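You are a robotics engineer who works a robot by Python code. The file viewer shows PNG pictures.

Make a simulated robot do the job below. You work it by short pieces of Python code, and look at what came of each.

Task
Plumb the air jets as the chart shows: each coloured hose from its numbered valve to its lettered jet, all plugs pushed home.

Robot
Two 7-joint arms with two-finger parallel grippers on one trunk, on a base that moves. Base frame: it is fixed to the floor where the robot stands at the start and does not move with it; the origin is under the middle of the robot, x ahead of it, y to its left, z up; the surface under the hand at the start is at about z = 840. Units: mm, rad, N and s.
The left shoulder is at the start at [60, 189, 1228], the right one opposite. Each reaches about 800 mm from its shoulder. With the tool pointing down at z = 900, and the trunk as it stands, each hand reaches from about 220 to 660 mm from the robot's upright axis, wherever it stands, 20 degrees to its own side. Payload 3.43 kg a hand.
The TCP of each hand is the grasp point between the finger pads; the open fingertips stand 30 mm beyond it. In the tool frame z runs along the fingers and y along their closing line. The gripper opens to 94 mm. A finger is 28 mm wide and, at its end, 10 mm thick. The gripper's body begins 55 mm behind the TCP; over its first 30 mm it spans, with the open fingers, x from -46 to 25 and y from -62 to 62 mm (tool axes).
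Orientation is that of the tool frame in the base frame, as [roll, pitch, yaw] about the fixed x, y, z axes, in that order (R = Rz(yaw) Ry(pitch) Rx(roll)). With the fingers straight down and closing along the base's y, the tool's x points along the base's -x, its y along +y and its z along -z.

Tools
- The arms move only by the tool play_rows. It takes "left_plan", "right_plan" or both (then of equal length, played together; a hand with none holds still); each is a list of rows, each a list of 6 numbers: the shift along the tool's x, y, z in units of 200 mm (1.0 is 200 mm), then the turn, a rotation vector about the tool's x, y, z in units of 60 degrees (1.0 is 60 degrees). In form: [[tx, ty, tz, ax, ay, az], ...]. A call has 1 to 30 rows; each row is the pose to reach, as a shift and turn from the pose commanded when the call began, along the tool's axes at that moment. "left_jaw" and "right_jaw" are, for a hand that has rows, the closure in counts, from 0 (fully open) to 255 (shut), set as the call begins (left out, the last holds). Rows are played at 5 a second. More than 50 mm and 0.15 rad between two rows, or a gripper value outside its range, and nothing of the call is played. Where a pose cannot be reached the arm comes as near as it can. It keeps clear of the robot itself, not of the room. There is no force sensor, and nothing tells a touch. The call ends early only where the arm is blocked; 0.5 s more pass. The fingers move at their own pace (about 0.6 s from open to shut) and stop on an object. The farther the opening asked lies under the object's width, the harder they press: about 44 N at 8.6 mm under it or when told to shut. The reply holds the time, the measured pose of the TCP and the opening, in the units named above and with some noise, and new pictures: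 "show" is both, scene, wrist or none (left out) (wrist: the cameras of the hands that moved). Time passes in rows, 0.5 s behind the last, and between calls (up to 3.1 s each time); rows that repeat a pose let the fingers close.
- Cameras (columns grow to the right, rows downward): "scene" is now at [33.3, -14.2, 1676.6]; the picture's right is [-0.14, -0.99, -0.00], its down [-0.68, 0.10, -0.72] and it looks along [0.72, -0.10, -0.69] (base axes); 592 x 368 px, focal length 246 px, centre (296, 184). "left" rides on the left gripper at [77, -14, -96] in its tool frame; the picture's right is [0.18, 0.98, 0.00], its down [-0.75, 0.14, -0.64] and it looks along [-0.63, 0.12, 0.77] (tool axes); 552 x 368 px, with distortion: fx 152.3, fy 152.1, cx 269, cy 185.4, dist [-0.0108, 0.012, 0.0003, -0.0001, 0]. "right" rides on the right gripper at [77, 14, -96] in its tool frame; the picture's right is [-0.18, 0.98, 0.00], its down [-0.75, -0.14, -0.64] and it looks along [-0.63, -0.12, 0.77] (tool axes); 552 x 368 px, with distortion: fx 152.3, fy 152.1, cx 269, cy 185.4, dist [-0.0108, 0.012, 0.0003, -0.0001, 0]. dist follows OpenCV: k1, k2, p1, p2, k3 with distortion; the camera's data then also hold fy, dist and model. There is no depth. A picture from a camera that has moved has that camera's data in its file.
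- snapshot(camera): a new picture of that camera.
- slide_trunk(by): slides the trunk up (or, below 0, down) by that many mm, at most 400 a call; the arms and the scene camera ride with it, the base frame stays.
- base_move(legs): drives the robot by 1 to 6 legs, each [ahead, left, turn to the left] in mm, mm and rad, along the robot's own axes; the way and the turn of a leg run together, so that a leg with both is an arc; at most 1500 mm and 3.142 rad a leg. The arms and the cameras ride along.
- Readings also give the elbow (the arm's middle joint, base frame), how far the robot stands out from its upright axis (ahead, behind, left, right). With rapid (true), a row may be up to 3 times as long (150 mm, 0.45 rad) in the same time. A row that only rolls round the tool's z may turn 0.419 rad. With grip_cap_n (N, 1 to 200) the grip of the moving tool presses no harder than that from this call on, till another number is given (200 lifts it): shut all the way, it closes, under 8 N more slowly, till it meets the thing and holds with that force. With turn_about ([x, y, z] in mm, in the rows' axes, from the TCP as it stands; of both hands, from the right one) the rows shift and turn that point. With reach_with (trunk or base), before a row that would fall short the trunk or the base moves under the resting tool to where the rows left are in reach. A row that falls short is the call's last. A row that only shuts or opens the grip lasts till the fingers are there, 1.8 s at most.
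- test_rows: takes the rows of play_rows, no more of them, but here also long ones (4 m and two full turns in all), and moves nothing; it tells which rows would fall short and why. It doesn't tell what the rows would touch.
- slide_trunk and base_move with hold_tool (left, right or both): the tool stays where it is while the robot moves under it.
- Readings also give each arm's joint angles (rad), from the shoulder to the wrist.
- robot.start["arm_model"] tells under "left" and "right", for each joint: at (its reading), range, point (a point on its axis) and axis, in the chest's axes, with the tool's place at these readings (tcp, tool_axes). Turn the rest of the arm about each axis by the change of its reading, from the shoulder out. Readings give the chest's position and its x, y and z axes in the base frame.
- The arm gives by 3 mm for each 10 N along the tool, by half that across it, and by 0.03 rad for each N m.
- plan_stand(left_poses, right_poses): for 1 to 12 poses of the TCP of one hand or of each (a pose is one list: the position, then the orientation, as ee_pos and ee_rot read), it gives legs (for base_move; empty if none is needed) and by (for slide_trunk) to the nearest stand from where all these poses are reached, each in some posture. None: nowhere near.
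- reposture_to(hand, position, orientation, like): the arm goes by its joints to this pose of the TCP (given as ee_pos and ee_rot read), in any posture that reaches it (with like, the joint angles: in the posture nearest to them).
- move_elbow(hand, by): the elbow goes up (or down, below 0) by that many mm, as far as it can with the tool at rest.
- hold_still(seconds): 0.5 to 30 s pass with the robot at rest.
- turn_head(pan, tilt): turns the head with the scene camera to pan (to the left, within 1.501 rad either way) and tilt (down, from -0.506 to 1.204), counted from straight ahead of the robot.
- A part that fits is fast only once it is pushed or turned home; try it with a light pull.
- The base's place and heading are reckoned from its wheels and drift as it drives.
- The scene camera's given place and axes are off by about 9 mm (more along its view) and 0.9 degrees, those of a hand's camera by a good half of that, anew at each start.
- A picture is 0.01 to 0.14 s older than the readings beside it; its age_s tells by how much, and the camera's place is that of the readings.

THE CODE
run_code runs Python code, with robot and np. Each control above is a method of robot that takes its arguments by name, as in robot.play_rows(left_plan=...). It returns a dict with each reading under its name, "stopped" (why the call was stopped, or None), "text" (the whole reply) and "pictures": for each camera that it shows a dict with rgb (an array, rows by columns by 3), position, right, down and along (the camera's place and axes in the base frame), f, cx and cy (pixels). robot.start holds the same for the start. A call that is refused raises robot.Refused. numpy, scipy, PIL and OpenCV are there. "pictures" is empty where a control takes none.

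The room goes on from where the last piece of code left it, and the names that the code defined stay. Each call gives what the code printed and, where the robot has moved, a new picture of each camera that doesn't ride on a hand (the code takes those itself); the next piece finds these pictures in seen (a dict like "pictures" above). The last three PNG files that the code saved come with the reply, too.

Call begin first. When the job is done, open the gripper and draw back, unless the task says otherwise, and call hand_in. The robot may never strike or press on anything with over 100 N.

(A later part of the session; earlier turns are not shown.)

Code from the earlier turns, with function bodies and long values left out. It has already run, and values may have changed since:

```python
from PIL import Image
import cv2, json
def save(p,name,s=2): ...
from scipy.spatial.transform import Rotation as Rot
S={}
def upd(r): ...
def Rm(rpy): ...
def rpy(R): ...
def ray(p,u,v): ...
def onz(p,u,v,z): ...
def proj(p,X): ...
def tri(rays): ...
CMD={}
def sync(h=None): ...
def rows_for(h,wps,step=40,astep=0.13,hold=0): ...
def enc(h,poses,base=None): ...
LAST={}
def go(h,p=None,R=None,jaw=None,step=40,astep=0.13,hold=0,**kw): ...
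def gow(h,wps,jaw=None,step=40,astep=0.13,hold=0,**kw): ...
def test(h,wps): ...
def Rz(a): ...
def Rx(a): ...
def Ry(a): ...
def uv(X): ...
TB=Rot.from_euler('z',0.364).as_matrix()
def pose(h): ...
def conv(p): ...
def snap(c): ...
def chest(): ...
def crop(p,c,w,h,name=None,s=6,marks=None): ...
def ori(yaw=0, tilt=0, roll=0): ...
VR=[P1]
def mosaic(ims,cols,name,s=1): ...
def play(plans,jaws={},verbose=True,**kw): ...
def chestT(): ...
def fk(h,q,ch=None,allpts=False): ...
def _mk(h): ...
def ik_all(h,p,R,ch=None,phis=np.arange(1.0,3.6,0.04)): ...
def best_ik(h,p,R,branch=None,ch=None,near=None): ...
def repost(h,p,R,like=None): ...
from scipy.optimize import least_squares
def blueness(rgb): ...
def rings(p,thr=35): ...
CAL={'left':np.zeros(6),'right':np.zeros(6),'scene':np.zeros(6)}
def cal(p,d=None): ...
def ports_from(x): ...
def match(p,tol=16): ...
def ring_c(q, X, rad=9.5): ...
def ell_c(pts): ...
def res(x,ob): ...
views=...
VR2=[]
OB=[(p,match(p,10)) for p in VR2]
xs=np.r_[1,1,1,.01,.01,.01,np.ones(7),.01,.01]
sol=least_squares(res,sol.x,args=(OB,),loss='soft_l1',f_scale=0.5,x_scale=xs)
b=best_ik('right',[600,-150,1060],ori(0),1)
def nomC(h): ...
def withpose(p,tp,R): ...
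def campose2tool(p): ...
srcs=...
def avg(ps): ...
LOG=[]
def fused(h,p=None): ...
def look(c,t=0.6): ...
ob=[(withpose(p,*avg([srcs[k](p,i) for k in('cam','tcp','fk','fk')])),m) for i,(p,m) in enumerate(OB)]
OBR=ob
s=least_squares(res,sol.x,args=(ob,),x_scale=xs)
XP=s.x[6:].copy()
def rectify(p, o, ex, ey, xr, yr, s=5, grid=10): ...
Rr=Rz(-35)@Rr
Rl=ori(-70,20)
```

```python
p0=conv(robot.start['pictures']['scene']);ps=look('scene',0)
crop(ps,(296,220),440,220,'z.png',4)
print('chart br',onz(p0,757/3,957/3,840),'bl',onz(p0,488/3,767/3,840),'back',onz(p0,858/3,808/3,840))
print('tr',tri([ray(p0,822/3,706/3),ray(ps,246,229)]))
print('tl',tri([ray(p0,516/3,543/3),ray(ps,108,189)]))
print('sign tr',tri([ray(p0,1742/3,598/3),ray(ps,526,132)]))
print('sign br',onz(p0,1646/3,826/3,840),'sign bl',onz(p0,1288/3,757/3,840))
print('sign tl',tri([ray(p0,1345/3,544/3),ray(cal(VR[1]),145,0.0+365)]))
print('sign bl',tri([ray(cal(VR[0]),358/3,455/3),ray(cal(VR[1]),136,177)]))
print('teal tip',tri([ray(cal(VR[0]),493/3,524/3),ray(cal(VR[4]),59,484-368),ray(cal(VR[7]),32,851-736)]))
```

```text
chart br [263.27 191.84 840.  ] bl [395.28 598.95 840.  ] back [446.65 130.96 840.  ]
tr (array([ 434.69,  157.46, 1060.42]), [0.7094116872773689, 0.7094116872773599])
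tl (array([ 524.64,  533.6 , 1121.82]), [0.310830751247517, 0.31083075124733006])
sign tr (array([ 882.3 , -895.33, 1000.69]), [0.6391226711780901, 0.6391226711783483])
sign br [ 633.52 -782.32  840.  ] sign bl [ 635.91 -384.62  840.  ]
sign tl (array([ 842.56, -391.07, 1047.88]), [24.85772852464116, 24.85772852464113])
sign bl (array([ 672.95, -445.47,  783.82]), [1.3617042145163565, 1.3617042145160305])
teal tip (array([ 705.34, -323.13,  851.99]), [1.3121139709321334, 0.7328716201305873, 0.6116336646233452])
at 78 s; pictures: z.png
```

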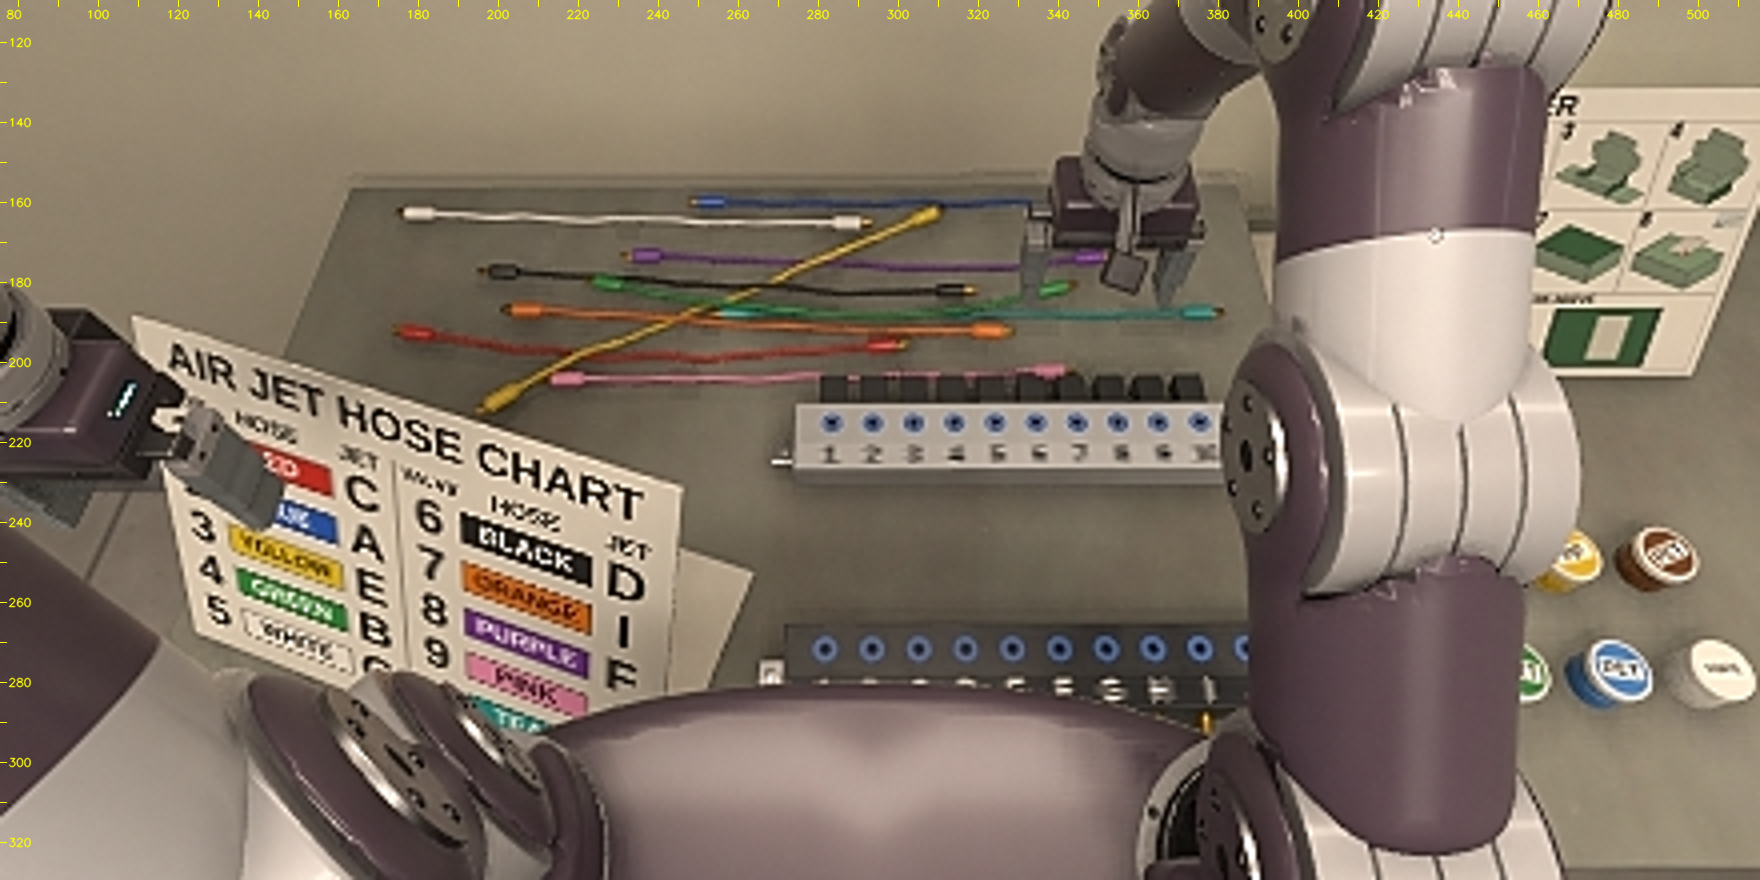

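```python
from scipy.spatial import ConvexHull
TZ=843.
def hull(pts):
    return ConvexHull(np.array(pts,float)).equations
def box(a,b): return hull([[x,y,z] for x in(a[0],b[0]) for y in(a[1],b[1]) for z in(a[2],b[2])])
OBS={'chart':hull([[263,190,840],[395,602,840],[447,129,840],[579,541,840],[425,140,1100],[557,552,1100],[385,152,1100],[517,564,1100]]),
 'sign':box([630,-900,780],[860,-395,1080]),'wall':box([895,-2000,0],[1200,2000,3000]),'table':box([205,-1600,700],[875,610,TZ]),
 'vblock':box([515,-300,800],[620,95,880]),'jblock':box([300,-300,800],[385,95,880])}
def tool_spheres(h,op=94,fingers=True):
    s=1 if h=='left' else -1;L=[]
    if fingers:
        for y in(-1,1):
            for z in(-50,-25,0,24):
                for x in(-8,8): L.append([x,y*(op/2+6+(4 if z<-10 else 0)),z,6 if z>-10 else 10])
    for x in(-36,-10,15):
        for y in(-52,-25,0,25,52):
            for z in(-65,-90): L.append([x,y,z,10])
    L+=[[77,-14*s,-100,24],[50,0,-120,14],[0,0,-130,45],[0,0,-165,45],[0,0,-205,50]]
    return np.array(L,float)
def spheres(h,p,R,q=None,op=94,ch=None,fingers=True):
    T=tool_spheres(h,op,fingers);X=p+T[:,:3]@R.T;r=T[:,3]
    if q is not None:
        _,_,pts=fk(h,q,ch,True);A=[];rr=[]
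        for a,b,rad in((pts[5],pts[4],48),(pts[4],pts[3],58),(pts[3],pts[2],65),(pts[2],pts[1],65)):
            for t in(0,.33,.66,1): A.append(a+(b-a)*t);rr.append(rad)
        X=np.r_[X,A];r=np.r_[r,rr]
    return X,r
def clear(h,p,R,q=None,op=94,ch=None,fingers=True):
    X,r=spheres(h,np.array(p,float),R,q,op,ch,fingers)
    return {k:float(np.min(np.max(X@E[:,:3].T+E[:,3],1)-r)) for k,E in OBS.items()}
def jpath_clear(h,q1,q0=None):
    q0=np.array(S[h+'_joint angles']) if q0 is None else q0;best={}
    for t in np.linspace(0,1,15):
        q=q0+(q1-q0)*t;c=clear(h,*fk(h,q),q)
        for k in c: best[k]=min(best.get(k,1e9),round(c[k]))
    return best
b=best_ik('right',[640,-50,1050],Rr,-1);print(b,jpath_clear('right',b[1]))
repost('right',[640,-50,1050],Rr,b[1])
go('right',jaw=255,hold=3)
b=best_ik('left',[620,0,1200],Rl,1);print(b,jpath_clear('left',b[1]))
```

```text
(np.float64(0.5330688223588105), array([ 0.15,  0.67,  1.08,  1.16, -1.12, -1.47,  1.77])) {'chart': 156, 'sign': 125, 'wall': 121, 'table': 119, 'vblock': 90, 'jblock': 120}
right repost None [ 640.04  -50.01 1049.4 ] [0.15, 0.641, 0.965, 1.335, -1.119, -1.48, 1.751]
right pos [ 639.62  -49.75 1049.5 ] err [-0.38  0.25 -0.5 ] rerr [-0.21  0.22  0.19] open 0.2 q [0.148, 0.637, 0.965, 1.339, -1.119, -1.477, 1.752] t 84.1
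(np.float64(0.056767281943925774), array([-0.34,  0.47,  0.05,  1.52,  0.34,  0.9 , -1.07])) {'chart': 73, 'sign': 356, 'wall': 209, 'table': 314, 'vblock': 277, 'jblock': 277}
at 84 s; pictures: scene
```

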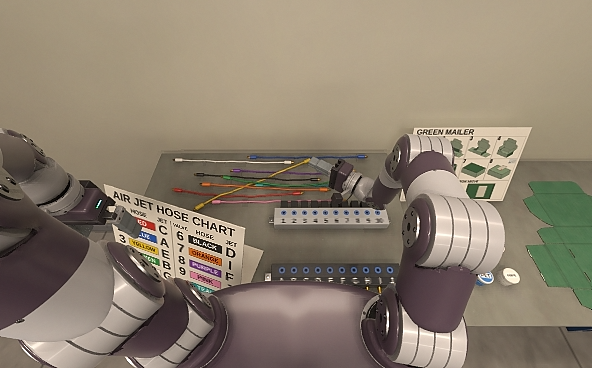

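```python
sync('left')
gow('left',[([450,300,1200],ori(-30,10)),([630,-70,1170],ori(-70,12))])
pl=look('left');save(pl,'left.png',2)
tp,R=pl['F']['right']
Image.fromarray(rectify(pl,tp+R[:,1]*5,R[:,0],R[:,2],(-70,120),(-220,50),4)).save('z.png')
```

```text
STOPPED None {'left hand out of reach, approached as far as the arm can': 'row 16 (row 16: joint 3, 6 at its end (1 is at the shoulder); short by 13.0 mm and 0.017 rad)'}
left pos [ 619.98  -57.76 1171.8 ] err [0. 0. 0.] rerr [0. 0. 0.] open 93.9 q [-0.499, 0.709, -0.168, 1.485, 0.164, 0.949, -0.784] t 87.8
at 88 s; pictures: scene, left.png, z.png
```

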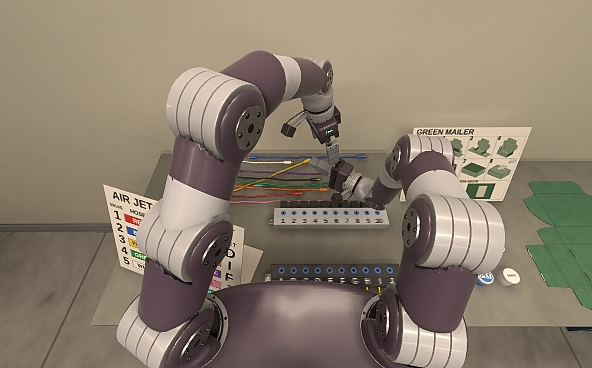

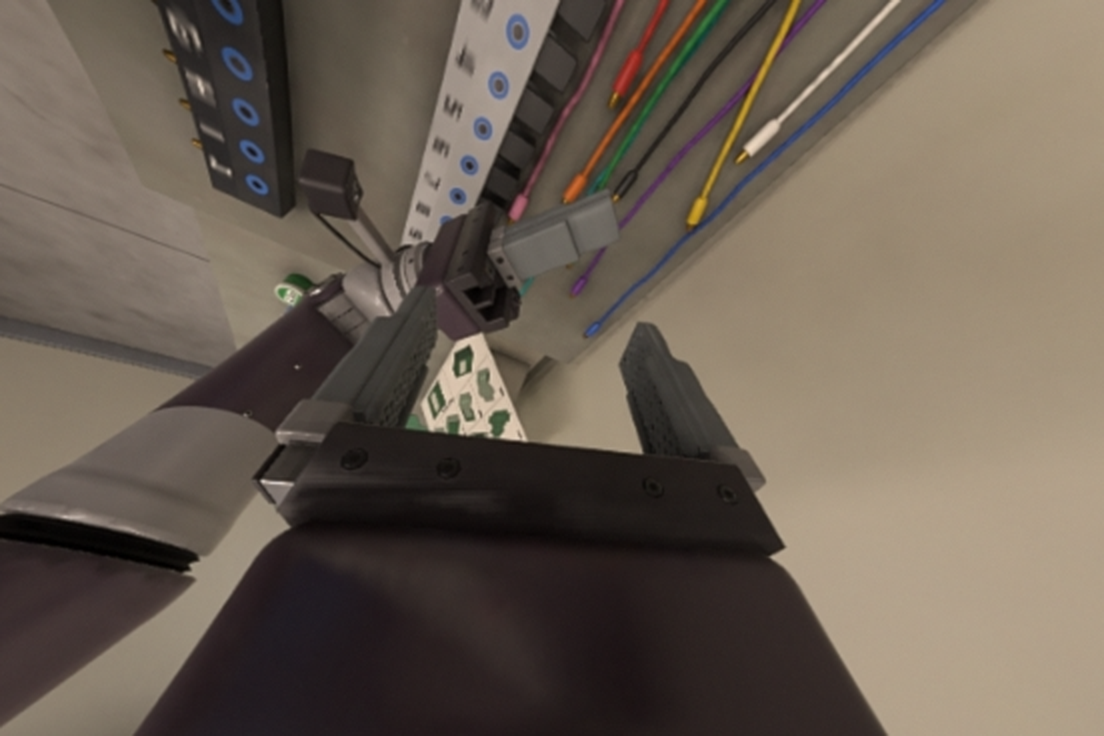

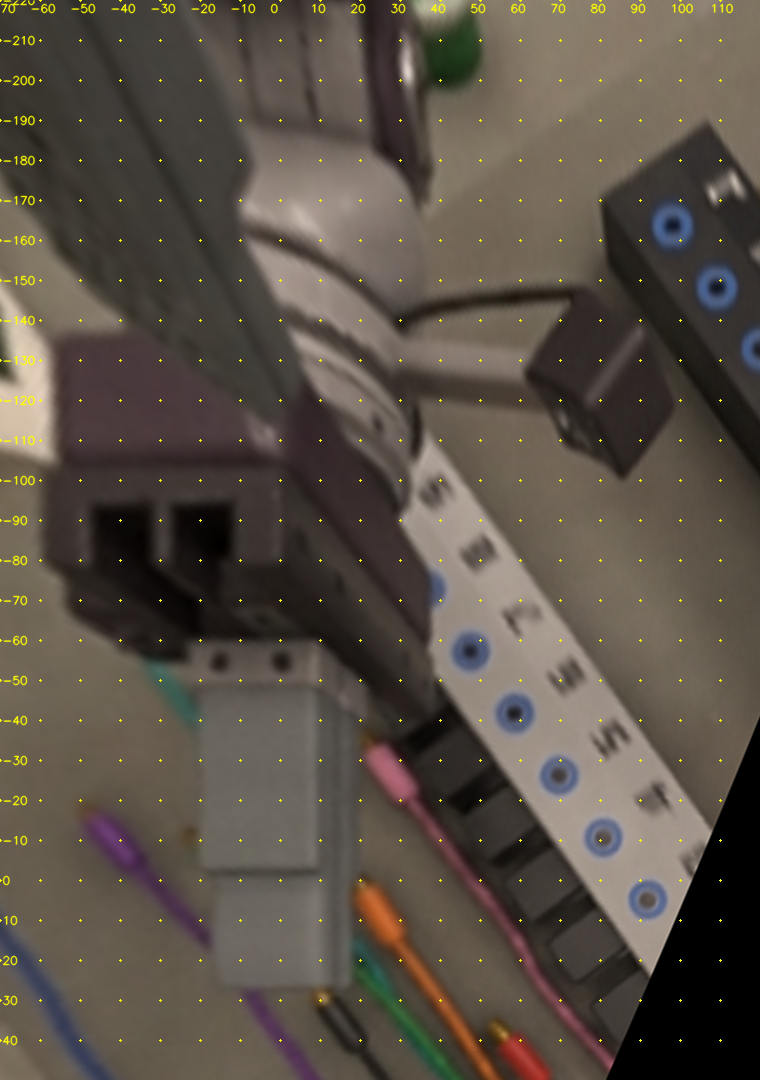

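```python
go('right',[600,-150,1040],jaw=0)
Rp=ori(30,35);b=best_ik('right',[600,-300,1080],Rp,-1);print(b,jpath_clear('right',b[1]))
go('right',[600,-300,1080],Rp)
viewsL=[([640,40,1050],ori(0,-5)),([620,20,960],ori(0,-8)),([600,-60,955],ori(-20,0)),([580,-40,955],ori(-60,0)),([570,-40,950],ori(-90,10)),([500,-50,960],ori(-70,0)),([480,-70,980],ori(-30,-8)),([560,-60,970],ori(30,-8)),([580,-60,970],ori(70,0)),([640,40,1000],ori(0,-5))]
for p,R in viewsL:
    b=best_ik('left',p,R,1);print(None if b is None else (b,{k:round(v) for k,v in clear('left',p,R,b[1]).items()}))
```

```text
right pos [ 601.42 -148.62 1040.5 ] err [1.42 1.38 0.5 ] rerr [-0.01  0.01  0.02] open 93.5 q [0.463, 0.66, 0.972, 1.349, -1.422, -1.545, 1.728] t 89.6
(np.float64(0.6997759324830173), array([ 0.55,  0.41,  0.32,  1.87, -1.92, -0.57,  1.  ])) {'chart': 230, 'sign': 25, 'wall': 244, 'table': 131, 'vblock': 94, 'jblock': 111}
right pos [ 601.41 -301.12 1080.1 ] err [ 1.41 -1.12  0.1 ] rerr [ 0.28 -0.05  0.09] open 93.5 q [0.55, 0.099, 0.878, 1.475, -2.115, -0.634, 1.232] t 93.4
None
((np.float64(0.0898142718049576), array([-0.39,  1.02,  0.11,  1.28,  0.07,  0.87,  0.34])), {'chart': 118, 'sign': 348, 'wall': 196, 'table': 86, 'vblock': 49, 'jblock': 166})
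((np.float64(0.26041934062781913), array([-0.58,  1.09, -0.07,  1.42,  0.  ,  0.7 ,  0.23])), {'chart': 114, 'sign': 264, 'wall': 233, 'table': 82, 'vblock': 45, 'jblock': 151})
((np.float64(0.340418664583403), array([-0.56,  0.92,  0.16,  1.45,  0.  ,  0.62, -0.48])), {'chart': 107, 'sign': 288, 'wall': 242, 'table': 82, 'vblock': 45, 'jblock': 132})
((np.float64(0.4826507817293717), array([-0.51,  0.8 ,  0.33,  1.48,  0.34,  0.48, -1.36])), {'chart': 108, 'sign': 321, 'wall': 258, 'table': 76, 'vblock': 39, 'jblock': 118})
((np.float64(0.5004165787721064), array([-0.69,  0.71,  0.3 ,  1.66, -0.  ,  0.46, -0.53])), {'chart': 82, 'sign': 283, 'wall': 324, 'table': 87, 'vblock': 50, 'jblock': 56})
((np.float64(0.28350750166534544), array([-0.74,  0.9 , -0.07,  1.76,  0.05,  0.68,  0.18])), {'chart': 117, 'sign': 246, 'wall': 337, 'table': 106, 'vblock': 69, 'jblock': 69})
((np.float64(0.22713079040563955), array([-0.57,  0.93,  0.09,  1.46,  0.19,  0.73,  0.95])), {'chart': 121, 'sign': 268, 'wall': 257, 'table': 96, 'vblock': 59, 'jblock': 133})
((np.float64(0.2604205648275917), array([-0.6 ,  0.85,  0.28,  1.31,  0.  ,  0.7 ,  1.82])), {'chart': 120, 'sign': 234, 'wall': 244, 'table': 97, 'vblock': 60, 'jblock': 129})
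((np.float64(0.05782053912368634), array([-0.35,  0.92,  0.13,  1.27,  0.04,  0.9 ,  0.32])), {'chart': 127, 'sign': 368, 'wall': 187, 'table': 126, 'vblock': 89, 'jblock': 202})
at 93 s; pictures: scene
```

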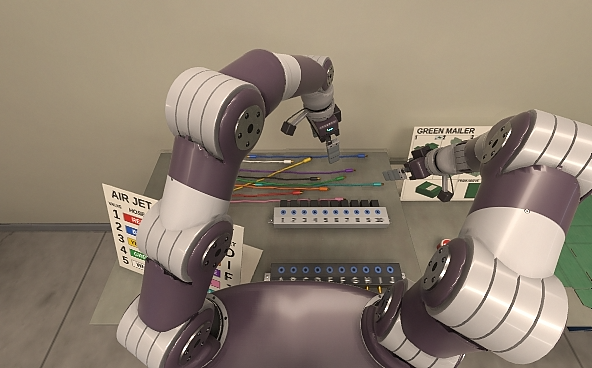

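```python
def follow(h,rows,q0=None,ch=None,op=94,fingers=True):
    q=np.array(S[h+'_joint angles']) if q0 is None else np.array(q0);cl={};mg=9;qs=[]
    for k,(p,R) in enumerate(rows):
        ph=q[1:4].sum();so=ik_all(h,p,R,ch,phis=ph+np.arange(-0.3,0.301,0.03))
        so=[s for s in so if np.abs(s[1]-q).max()<0.7]
        if not so: return dict(ok=False,row=k,n=len(rows),q=q,cl=cl,mg=mg,qs=qs)
        s=min(so,key=lambda s:np.sum((s[1]-q)**2)-0.05*min(s[0],0.3));q=s[1];mg=min(mg,s[0]);qs.append(q)
        c=clear(h,p,R,q,op,ch,fingers)
        for kk in c: cl[kk]=min(cl.get(kk,1e9),round(c[kk]))
    return dict(ok=True,q=q,cl=cl,mg=round(mg,2),q6=round(min(abs(x[5]) for x in qs),2),qs=qs)
def brief(f): return {k:v for k,v in f.items() if k!='qs'}
def mv(h,wps,jaw=None,step=40,astep=0.13,hold=0,minc=12,force=False,skip=(),**kw):
    rows=rows_for(h,wps,step,astep,hold);f=follow(h,rows,op=S[h+'_opening'])
    bad={k:v for k,v in f['cl'].items() if v<minc and k not in skip}
    if (not f['ok'] or bad) and not force:
        print('NOT PLAYED',brief(f));return False
    return play({h:rows},{} if jaw is None else {h:jaw},**kw)
VL=[]
sync('left')
for p,R in [([600,-20,1060],ori(-20,0))]+viewsL[1:-1]:
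    if not mv('left',[(p,R)],verbose=False): break
    VL.append(look('left',0.8))
print(len(VL),S['left_joint angles'])
OBL=[(p,match(p,16)) for p in VL]
def res2(x,obr,obl):
    return np.r_[res(np.r_[x[:6],x[12:]],obr),res(x[6:],obl)]
x0=np.r_[CAL['right'],CAL['left'],XP];xs2=np.r_[xs[:6],xs]
s=least_squares(res2,x0,args=(OBR,OBL),x_scale=xs2,loss='soft_l1',f_scale=0.5);print(np.round(s.x,4).tolist(),np.std(s.fun))
for o in OBL:
    r=res(s.x[6:],[o]).reshape(-1,2);print(len(r),r.mean(0),r.std(0))
mosaic([p['rgb'] for p in VL],3,'m.png')
```

```text
9 [-0.595, 0.934, 0.089, 1.449, 0.0, 0.667, 1.812]
[-2.3212, 2.9406, -0.3419, -0.0009, -0.0089, -0.0009, 0.7918, -0.815, -5.1082, -0.007, 0.0018, 0.0058, 561.2845, 64.9102, 877.4305, 360.7181, 63.1021, 877.2999, 37.0435, 0.0094, 0.0107] 0.3221373091990615
10 [0.22 0.03] [0.15 0.04]
8 [0.01 0.15] [0.07 0.02]
10 [ 0.2  -0.58] [0.04 0.04]
9 [-0.59 -0.3 ] [0.36 0.16]
10 [0.32 0.36] [0.11 0.17]
12 [0.04 0.01] [0.36 0.15]
9 [-0.23  0.28] [0.23 0.04]
9 [-0.36 -0.35] [0.44 0.28]
10 [0.18 0.28] [0.25 0.13]
at 115 s; pictures: scene, m.png
```

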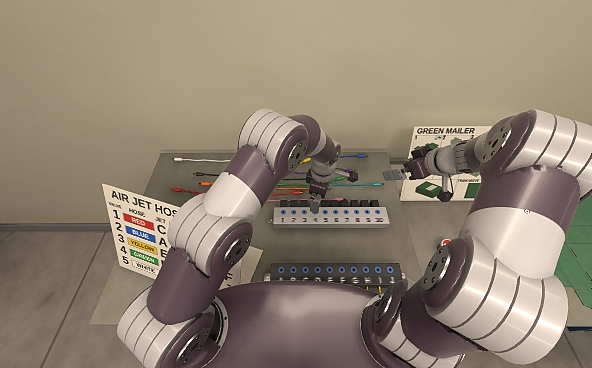

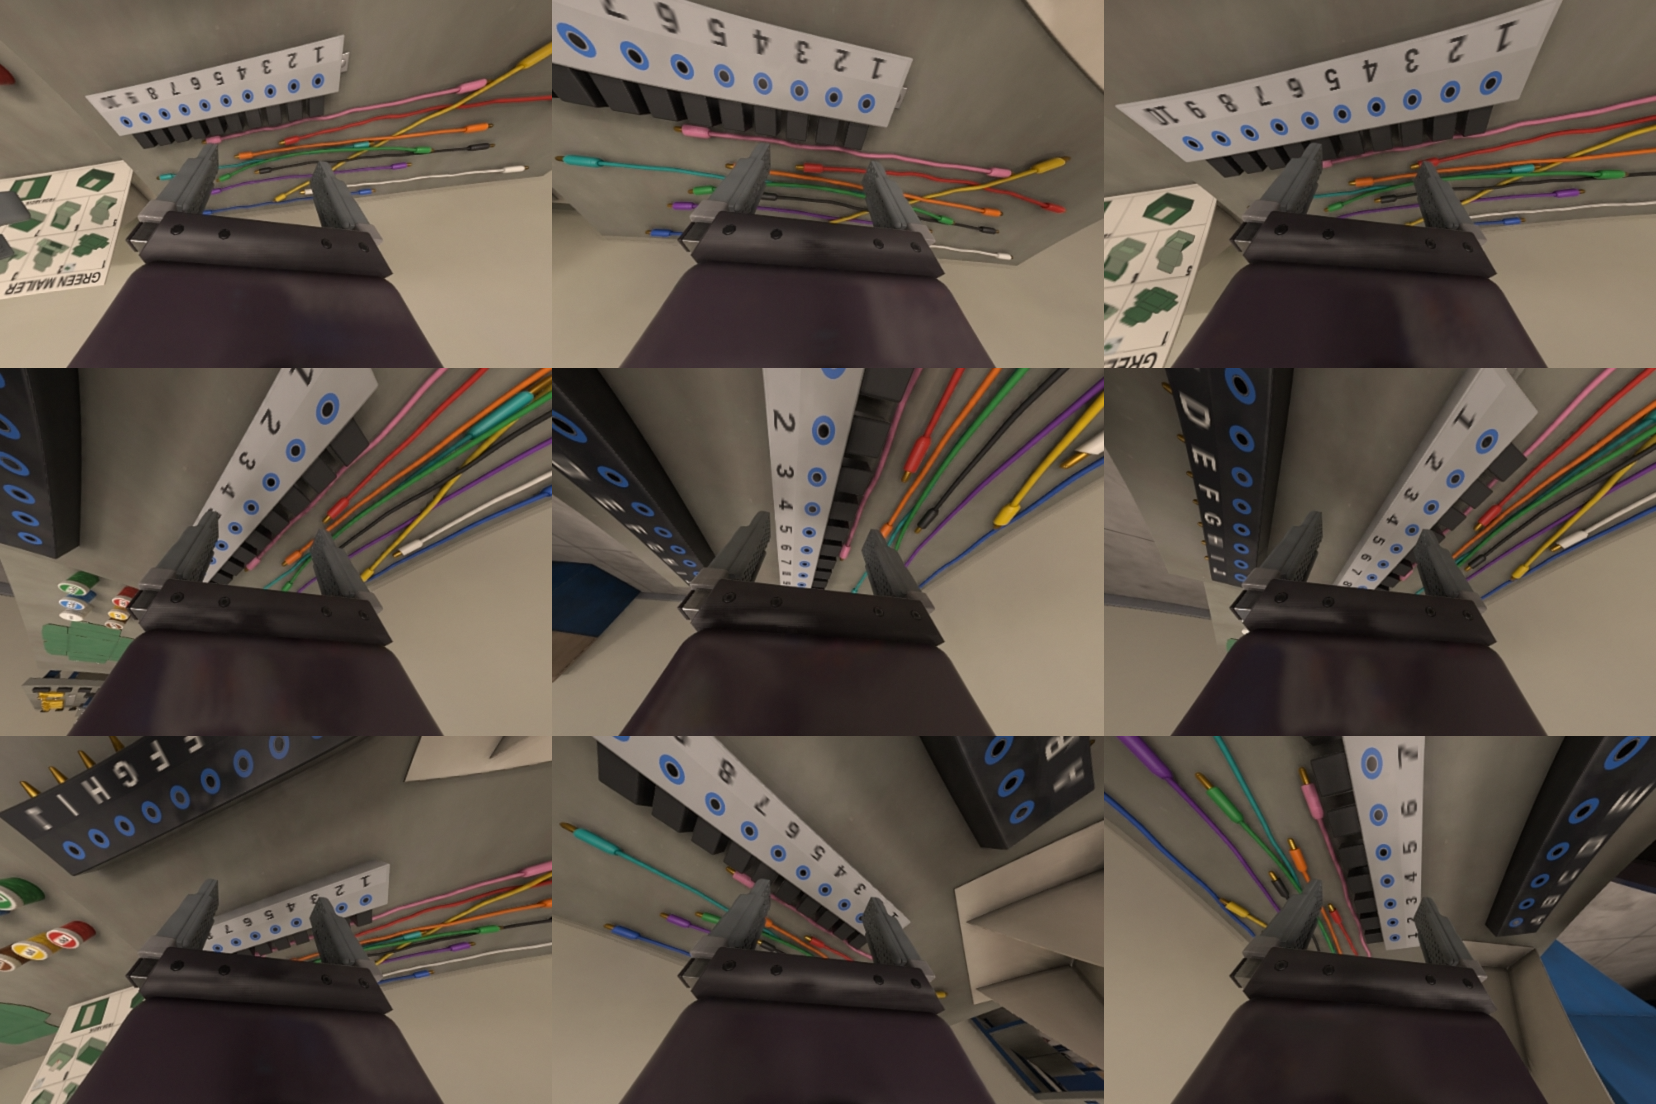

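```python
CAL['right']=s.x[:6].copy();CAL['left']=s.x[6:12].copy();XP=s.x[12:].copy();PORT=ports_from(XP)
def top(p,u0,u1,v0,v1,z,s=4,grid=10):
    # top view: picture right = -v, picture up = +u ; labels give -v and -u
    return rectify(p,np.array([0,0,z*1.]),np.array([0,-1.,0]),np.array([-1.,0,0]),(-v1,-v0),(-u1,-u0),s,grid)
def pnp(p,ms=None,prior=True):
    ms=ms or match(p,10);p=cal(p);C=np.stack([p['right'],p['down'],p['along']],1)
    def mk(x):
        q=dict(p);q.pop('raw',None);q['position']=p['position']+x[:3];q['right'],q['down'],q['along']=(Rot.from_rotvec(x[3:]).as_matrix()@C).T;return q
    def f(x):
        q=mk(x);return np.r_[np.array([ring_c(q,PORT[n])-r['c'] for n,r in ms]).ravel()/0.12,x[:3]/1.0,x[3:]/0.003]
    s=least_squares(f,np.zeros(6),loss='soft_l1',x_scale=[1,1,1,.01,.01,.01]);q=mk(s.x);q['dx']=s.x;q['rms']=np.std(s.fun[:-6])*.12;q['n']=len(ms)
    if 'tcp' in p:
        dR=Rot.from_rotvec(s.x[3:]).as_matrix();q['tcp']=q['position']+dR@(p['tcp']-p['position']);q['R']=dR@p['R']
    return q
vs=[pnp(OBR[0][0]),pnp(withpose(VR[0],*campose2tool(VR[0]))),pnp(VL[4]),pnp(VL[8])]
for q in vs: print(q['position'],q['dx'],q['rms'],q['n'])
mosaic([top(q,600,760,-190,30,848) for q in vs],2,'m.png')
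```

```text
[ 526.17 -108.2  1048.97] [ 0.4   0.09 -0.1  -0.   -0.    0.  ] 0.015744364586853854 10
[ 581.61 -108.28 1068.1 ] [-1.89  0.55  0.65 -0.    0.   -0.  ] 0.016785992207215442 6
[ 557.76   57.39 1033.53] [ 0.21 -0.79  0.96  0.   -0.    0.  ] 0.0890954917880399 10
[ 565.51 -138.58 1068.2 ] [-0.62  0.16 -0.11  0.   -0.   -0.  ] 0.04569129479262888 10
at 115 s; pictures: m.png
```

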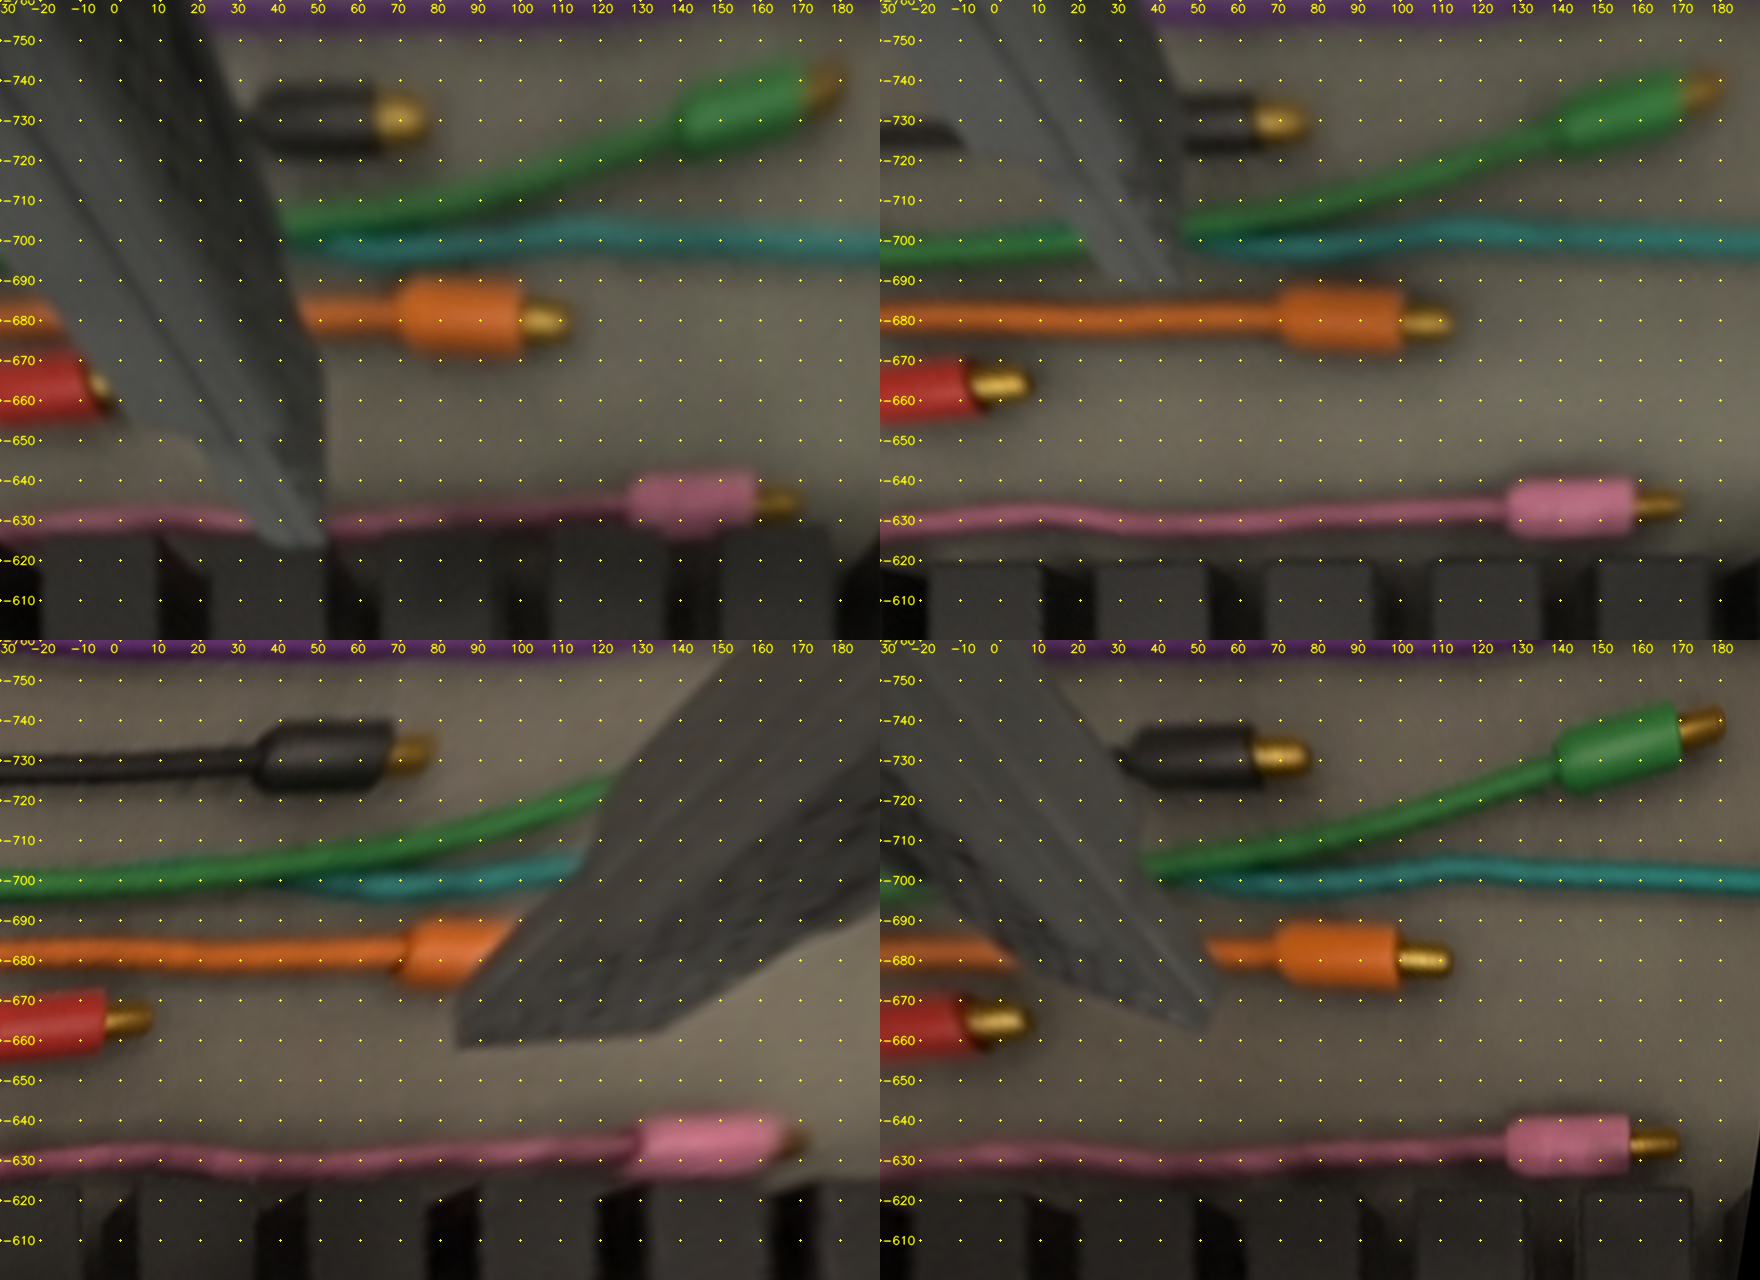

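```python
TZ=841.;PZ=848.
OBS['table']=box([205,-1600,700],[875,610,TZ]);OBS['vblock']=box([515,-297,800],[616,93,877.5]);OBS['jblock']=box([300,-297,800],[382,93,877.5])
ZUP=np.array([0,0,1.])
def hd(deg): return np.array([np.cos(np.radians(deg)),np.sin(np.radians(deg)),0])
def grasp_pose(F,a,n,th=40,s0=-22,n0=-6):
    t=np.radians(th);z=np.cos(t)*a-np.sin(t)*n;x=np.sin(t)*a+np.cos(t)*n;R=np.stack([x,np.cross(z,x),z],1)
    return np.array(F,float)+a*s0+n*n0-R@np.array([-14,0,30.]),R
def opts(h,p,R,ch=None,op=30):
    o=[]
    for br in(1,-1):
        b=best_ik(h,p,R,br,ch)
        if b is not None:
            c=clear(h,p,R,b[1],op,ch,False);k=min(c,key=c.get);o.append('%+d mg %.2f %s %s %d'%(br,b[0],b[1],k,c[k]))
    return o
for du in(0,80):
  ch=(chest()+[du,0,0],chestT()[1])
  for h in('left','right'):
    print('du',du,h,'pick',opts(h,*grasp_pose([664,5,PZ],hd(-87),ZUP),ch))
    for port in('1','5','10'):
      for lean in(-60,-90,-120):
        print('  ',port,lean,opts(h,*grasp_pose(PORT[port],-ZUP,hd(lean)),ch))
```

```text
du 0 left pick ['+1 mg 0.03 [-0.03  1.38  0.09  1.22  1.28  0.93  0.59] vblock 8', '-1 mg 0.60 [-0.03  1.13  0.76  0.63 -1.97 -0.98 -2.37] vblock 8']
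   1 -60 ['-1 mg 0.03 [-0.55  1.38  0.04  0.94  2.83 -1.42 -0.34] vblock 39']
   1 -90 ['-1 mg 0.32 [-0.68  1.25  0.01  1.35  2.54 -1.1  -0.47] vblock 39']
   1 -120 ['+1 mg 0.15 [-0.75  1.    0.27  1.58 -1.04  0.81  2.73] vblock 39', '-1 mg 0.73 [-0.75  0.89  0.5   1.42  2.13 -0.83 -0.45] vblock 39']
   5 -60 []
   5 -90 []
   5 -120 ['-1 mg 0.40 [-0.96  1.28  0.17  0.94  2.46 -1.18 -0.72] vblock 39']
   10 -60 []
   10 -90 []
   10 -120 []
du 0 right pick []
   1 -60 ['+1 mg 0.01 [-0.21  1.09  0.27  1.28  0.85  0.95 -2.55] vblock 39', '-1 mg 0.57 [-0.21  1.09  0.27  1.28 -2.3  -0.95  0.59] vblock 39']
   1 -90 ['+1 mg 0.27 [-0.2   0.83  0.54  1.51  1.46  0.68 -2.73] vblock 39', '-1 mg 0.99 [-0.2   0.83  0.54  1.51 -1.69 -0.68  0.41] vblock 39']
   1 -120 ['+1 mg 0.27 [-0.32  0.29  1.39  1.16  2.07  0.51 -2.73] vblock 39', '-1 mg 0.86 [-0.32  0.68  0.7   1.7  -0.78 -0.65  0.06] vblock 39']
   5 -60 ['-1 mg 0.37 [ 0.11  1.14  0.14  1.4  -2.49 -1.03  0.43] vblock 39']
   5 -90 ['+1 mg 0.18 [ 0.19  0.83  0.53  1.51  1.11  0.78 -2.77] vblock 39', '-1 mg 0.83 [ 0.19  0.83  0.53  1.51 -2.03 -0.78  0.37] vblock 39']
   5 -120 ['+1 mg 0.27 [ 0.17  0.28  1.37  1.23  1.6   0.65 -2.73] vblock 39', '-1 mg 0.84 [ 0.17  0.6   0.82  1.66 -1.28 -0.68  0.09] vblock 39']
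   10 -60 ['-1 mg 0.09 [ 0.48  1.25  0.19  1.   -2.78 -1.33  0.37] sign -58']
   10 -90 ['-1 mg 0.40 [ 0.6   1.13  0.15  1.4  -2.46 -1.02  0.45] sign 15']
   10 -120 ['+1 mg 0.19 [ 0.66  0.82  0.56  1.5   1.15  0.77 -2.77] sign 40', '-1 mg 0.87 [ 0.66  0.82  0.56  1.5  -1.99 -0.77  0.37] sign 40']
du 80 left pick ['+1 mg 0.09 [-0.03  1.33 -0.05  1.72  1.54  0.87  0.18] vblock 8', '-1 mg 0.40 [-0.03  0.79  1.17  0.76 -1.83 -0.91 -2.6 ] vblock 8']
   1 -60 []
   1 -90 ['-1 mg 0.30 [-0.79  1.04  0.22  1.54  2.56 -0.96 -0.29] vblock 39']
   1 -120 ['+1 mg 0.14 [-0.91  0.68  0.77  1.47 -0.98  0.8   2.86] vblock 39', '-1 mg 0.77 [-0.91  0.86  0.43  1.72  2.1  -0.76 -0.19] vblock 39']
   5 -60 []
   5 -90 ['-1 mg 0.09 [-0.99  1.37  0.12  0.84  2.77 -1.44 -0.42] vblock 39']
   5 -120 ['-1 mg 0.38 [-1.1   1.23  0.04  1.33  2.48 -1.07 -0.51] vblock 39']
   10 -60 []
   10 -90 []
   10 -120 []
du 80 right pick ['-1 mg 0.35 [-0.75  1.57  0.13  0.62  2.51 -1.5   2.55] vblock 8']
   1 -60 ['+1 mg 0.17 [-0.25  0.98  0.26  1.69  1.08  0.78 -2.84] vblock 39', '-1 mg 0.76 [-0.25  0.86  0.49  1.53 -2.1  -0.8   0.35] vblock 39']
   1 -90 ['+1 mg 0.27 [-0.25  0.3   1.35  1.23  1.51  0.67 -2.73] vblock 39', '-1 mg 0.86 [-0.25  0.62  0.8   1.67 -1.39 -0.68  0.09] vblock 39']
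   1 -120 ['+1 mg 0.04 [-0.42  0.78  0.51  2.11  2.65  0.92  2.95] vblock 39', '-1 mg 0.72 [-0.42  0.52  0.91  1.85 -0.54 -0.81 -0.11] vblock 39']
   5 -60 ['+1 mg 0.09 [ 0.13  0.88  0.42  1.61  0.75  0.85 -2.91] vblock 39', '-1 mg 0.49 [ 0.13  1.02  0.15  1.79 -2.37 -0.82  0.2 ] vblock 39']
   5 -90 ['+1 mg 0.17 [ 0.24  0.35  1.25  1.31  1.11  0.77 -2.83] vblock 39', '-1 mg 0.86 [ 0.24  0.62  0.8   1.67 -1.87 -0.71  0.09] vblock 39']
   5 -120 ['+1 mg 0.16 [0.23 0.58 0.83 1.95 2.09 0.79 2.84] vblock 39', '-1 mg 0.69 [ 0.23  0.5   0.94  1.88 -1.09 -0.77 -0.25] vblock 39']
   10 -60 ['-1 mg 0.07 [ 0.56  1.07  0.22  1.42 -2.79 -1.08  0.22] sign -58']
   10 -90 ['+1 mg 0.08 [ 0.71  1.11  0.    1.81  0.7   0.85 -2.92] sign 15', '-1 mg 0.42 [ 0.71  1.11  0.    1.81 -2.44 -0.85  0.22] sign 15']
   10 -120 ['+1 mg 0.16 [ 0.82  0.46  1.1   1.36  1.06  0.79 -2.84] sign 40', '-1 mg 0.89 [ 0.82  0.67  0.73  1.65 -1.97 -0.73  0.14] sign 40']
at 115 s; pictures: none, as the robot has not moved
```

```python
mv('left',[([560,20,1060],ori(100,0))])
pl=look('left');save(pl,'left.png',2);print(chest())
print(onz(ps,296,281,1149),ps['ch'][0])
```

```text
left pos [ 564.26   20.53 1058.  ] err [ 4.26  0.53 -2.  ] rerr [ 0.11 -0.31 -0.21] open 93.9 q [-0.463, 0.602, 0.105, 1.723, -0.005, 0.707, 2.208] t 116.1
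[ 126.41   18.73 1216.  ]
[ 277.16   20.67 1149.  ] [ 125.58   21.2  1244.5 ]
at 117 s; pictures: scene, left.png
```

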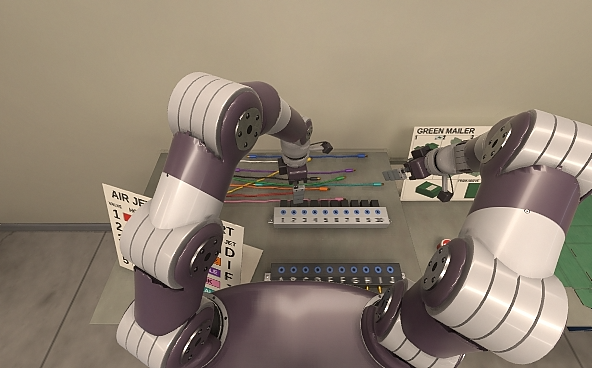

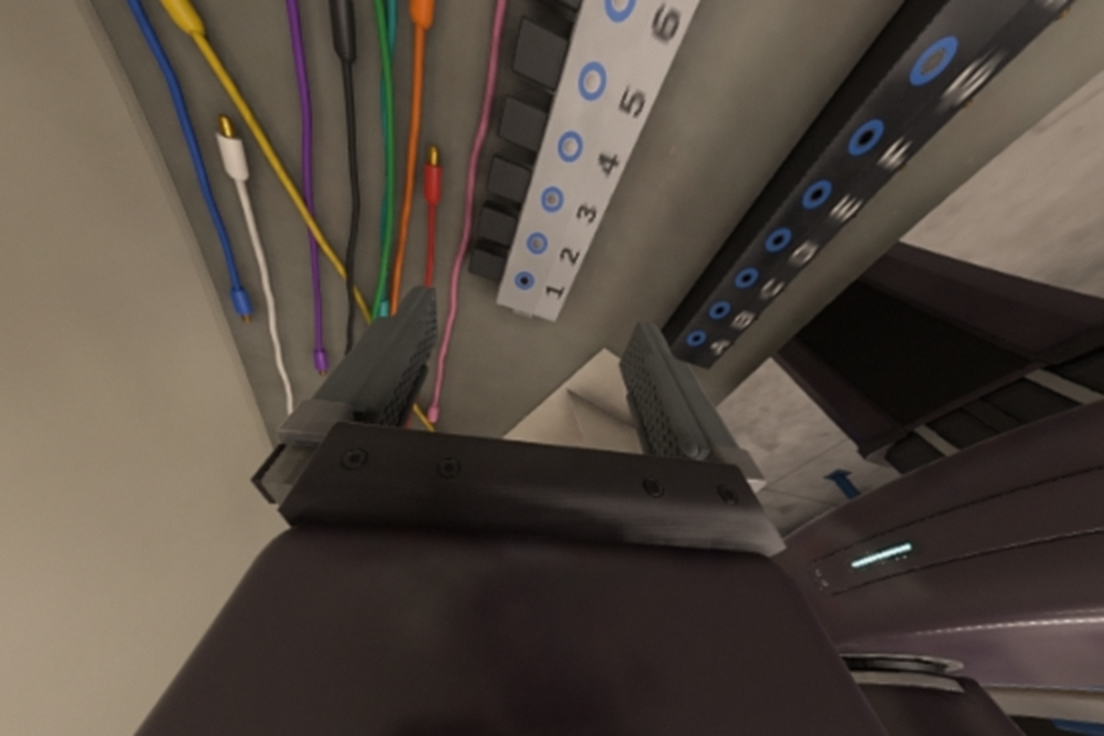

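```python
def onu(p,x,y,u):
    o,d=ray(p,x,y);return o+d*(u-o[0])/d[0]
for x,y in((1000/2,437/2),(850/2,505/2),(1100/2,400/2),(1000/2,625/2)): print(onu(pl,x,y,270)-[0,0,chest()[2]],onu(pl,x,y,240)-[0,0,chest()[2]])
print(onu(pl,900/2,242/2,126-94),onu(pl,775/2,357/2,126-94),onu(pl,865/2,455/2,126-94))
for du in(60,90):
 for z in(1290,1340):
  ch=(np.array([126+du,20,z]),chestT()[1])
  for th_ in(40,45):
    print(du,z,th_,opts('left',*grasp_pose([664,5,PZ],hd(-87),ZUP,th_),ch)[:1],[opts('left',*grasp_pose(PORT['1']+[0,0,dz],-ZUP,hd(-120),th_),ch)[:1] for dz in(0,40)])
```

```text
[ 270.     -7.37 -179.46] [ 240.     -2.72 -190.83]
[ 270.     85.1  -176.39] [ 240.     98.4  -187.47]
[ 270.    -42.71 -179.7 ] [ 240.    -41.36 -191.09]
[ 270.     66.08 -103.24] [ 240.     77.6  -107.47]
[ 32.   -99.64 682.48] [ 32.   126.55 688.54] [ 32.   132.32 906.59]
60 1290 40 ['+1 mg 0.08 [-0.03  1.53  0.05  1.34  1.47  0.88  0.29] vblock 8'] [['+1 mg 0.15 [-0.86  0.91  0.84  1.18 -1.02  0.79  2.85] vblock 39'], ['+1 mg 0.15 [-0.86  0.82  0.74  1.37 -1.02  0.79  2.85] chart 70']]
60 1290 45 ['+1 mg 0.18 [-0.07  1.5   0.03  1.39  1.47  0.78  0.31] vblock 6'] [['+1 mg 0.08 [-0.9   1.05  0.65  1.26 -1.05  0.86  2.92] vblock 25'], ['+1 mg 0.08 [-0.9   0.96  0.55  1.44 -1.05  0.86  2.92] vblock 65']]
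60 1340 40 ['+1 mg 0.08 [-0.03  1.7   0.06  1.12  1.44  0.88  0.34] vblock 8'] [['+1 mg 0.15 [-0.86  1.07  0.86  0.98 -1.02  0.79  2.85] vblock 39'], ['+1 mg 0.15 [-0.86  0.93  0.85  1.13 -1.02  0.79  2.85] chart 70']]
60 1340 45 ['+1 mg 0.17 [-0.07  1.61  0.14  1.12  1.43  0.79  0.37] vblock 6'] [['+1 mg 0.08 [-0.9   1.22  0.65  1.09 -1.05  0.86  2.92] vblock 25'], ['+1 mg 0.08 [-0.9   1.08  0.66  1.22 -1.05  0.86  2.92] vblock 65']]
90 1290 40 ['+1 mg 0.09 [-0.03  1.52  0.02  1.5   1.57  0.87  0.13] vblock 8'] [['+1 mg 0.14 [-0.93  0.79  1.05  1.08 -0.96  0.81  2.86] vblock 39'], ['+1 mg 0.14 [-0.93  0.69  0.96  1.27 -0.96  0.81  2.86] chart 70']]
90 1290 45 ['+1 mg 0.18 [-0.07  1.33  0.33  1.34  1.55  0.78  0.2 ] vblock 6'] [['+1 mg 0.07 [-0.97  0.92  0.89  1.15 -0.99  0.87  2.93] vblock 25'], ['+1 mg 0.07 [-0.97  0.82  0.81  1.33 -0.99  0.87  2.93] vblock 65']]
90 1340 40 ['+1 mg 0.09 [-0.03  1.63  0.13  1.24  1.54  0.87  0.18] vblock 8'] [['+1 mg 0.14 [-0.93  0.97  1.07  0.88 -0.96  0.81  2.86] vblock 39'], ['+1 mg 0.14 [-0.93  0.82  1.06  1.04 -0.96  0.81  2.86] chart 70']]
90 1340 45 ['+1 mg 0.18 [-0.07  1.56  0.18  1.26  1.55  0.78  0.2 ] vblock 6'] [['+1 mg 0.07 [-0.97  1.1   0.89  0.97 -0.99  0.87  2.93] vblock 25'], ['+1 mg 0.07 [-0.97  0.95  0.89  1.11 -0.99  0.87  2.93] vblock 65']]
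at 117 s; pictures: none, as the robot has not moved
```

```python
T0=np.zeros(3)
def pose(h): return TB@np.array(S[h+'_ee_pos'],float)+T0,TB@Rm(S[h+'_ee_rot'])
def conv(p):
    p=dict(p)
    for k in('position','right','down','along'): p[k]=TB@np.array(p[k],float)
    p['position']=p['position']+T0
    return p
def chest(): return TB@np.array(S['chest position'])+T0
def basep():
    x,y,a=S['robot x, y, heading'];return np.r_[(TB@[x,y,0]+T0)[:2],np.degrees(a+np.arctan2(TB[1,0],TB[0,0]))]
def repost(h,p,R,like=None):
    a=dict(hand=h,position=list(map(float,TB.T@(np.array(p,float)-T0))),orientation=list(map(float,rpy(TB.T@R))))
    if like is not None: a['like']=list(map(float,like))
    r=upd(robot.reposture_to(**a));LAST['r']=r
    CMD[h]=(np.array(p,float),R)
    print(h,'repost',r['stopped'],pose(h)[0],S[h+'_joint angles'])
    if r['stopped']: sync(h)
    return not r['stopped']
def reloc(pics,tol=16):
    global TB,T0
    ob=[(p,match(p,tol)) for p in pics];c0=np.array([460,-100,0.])
    def f(x):
        Rr=Rot.from_euler('z',x[2]).as_matrix();o=[]
        for p,ms in ob:
            for n,r in ms: o+=list((ring_c(p,Rr.T@(PORT[n]-c0-[x[0],x[1],0])+c0)-r['c'])/0.3)
        return np.r_[o,x[2]/0.01]
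    s=least_squares(f,np.zeros(3),loss='soft_l1',x_scale=[1,1,.01]);x=s.x
    Rr=Rot.from_euler('z',x[2]).as_matrix();t=c0+[x[0],x[1],0]-Rr@c0
    print('reloc',[len(m) for p,m in ob],np.round(x,4).tolist(),'rms',round(np.std(s.fun)*.3,2))
    if sum(len(m) for p,m in ob)<3: print('too few');return
    TB=Rr@TB;T0=Rr@T0+t
    for h in CMD: CMD[h]=(Rr@CMD[h][0]+t,Rr@CMD[h][1])
def trunk(z):
    r=upd(robot.slide_trunk(by=float(z-chest()[2])));sync();print('trunk',r['stopped'],chest())
def base_to(u,v,hold=None,ang=0):
    b=basep();a=np.radians(b[2]);d=np.array([u-b[0],v-b[1]])
    leg=[float(d@[np.cos(a),np.sin(a)]),float(d@[-np.sin(a),np.cos(a)]),float(np.radians(ang)-a)]
    kw={} if hold is None else dict(hold_tool=hold)
    r=upd(robot.base_move(legs=[leg],**kw));LAST['r']=r;sync()
    print('base',r['stopped'],basep(),{k:r[k] for k in r if k not in robot.start and 'allow a turn' not in k})
mv('right',[([500,-300,1080],None)])
trunk(1330);base_to(205,20)
print(pose('left')[0],pose('right')[0])
mv('left',[([640,20,1040],ori(90,5))])
pl=look('left');reloc([pl]);pl=look('left',0);save(pl,'left.png',2)
```

```text
right pos [ 499.44 -299.19 1080.8 ] err [-0.56  0.81  0.8 ] rerr [ 0.2  -0.09  0.03] open 93.5 q [0.726, -0.147, 0.958, 1.796, -2.012, -0.649, 0.925] t 118.1
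trunk None [ 127.61   18.97 1328.2 ]
base None [204.49  21.94   0.29] {}
[ 645.88   21.45 1164.2 ] [ 579.2 -296.2 1186.2]
left pos [ 641.79   20.96 1039.8 ] err [ 1.79  0.96 -0.2 ] rerr [-0.24  0.09 -0.06] open 93.9 q [-0.501, 0.873, 0.225, 1.587, -0.152, 0.503, 2.204] t 122.9
reloc [7] [-0.8859, 0.1621, -0.0023] rms 0.15
at 123 s; pictures: scene, left.png
```

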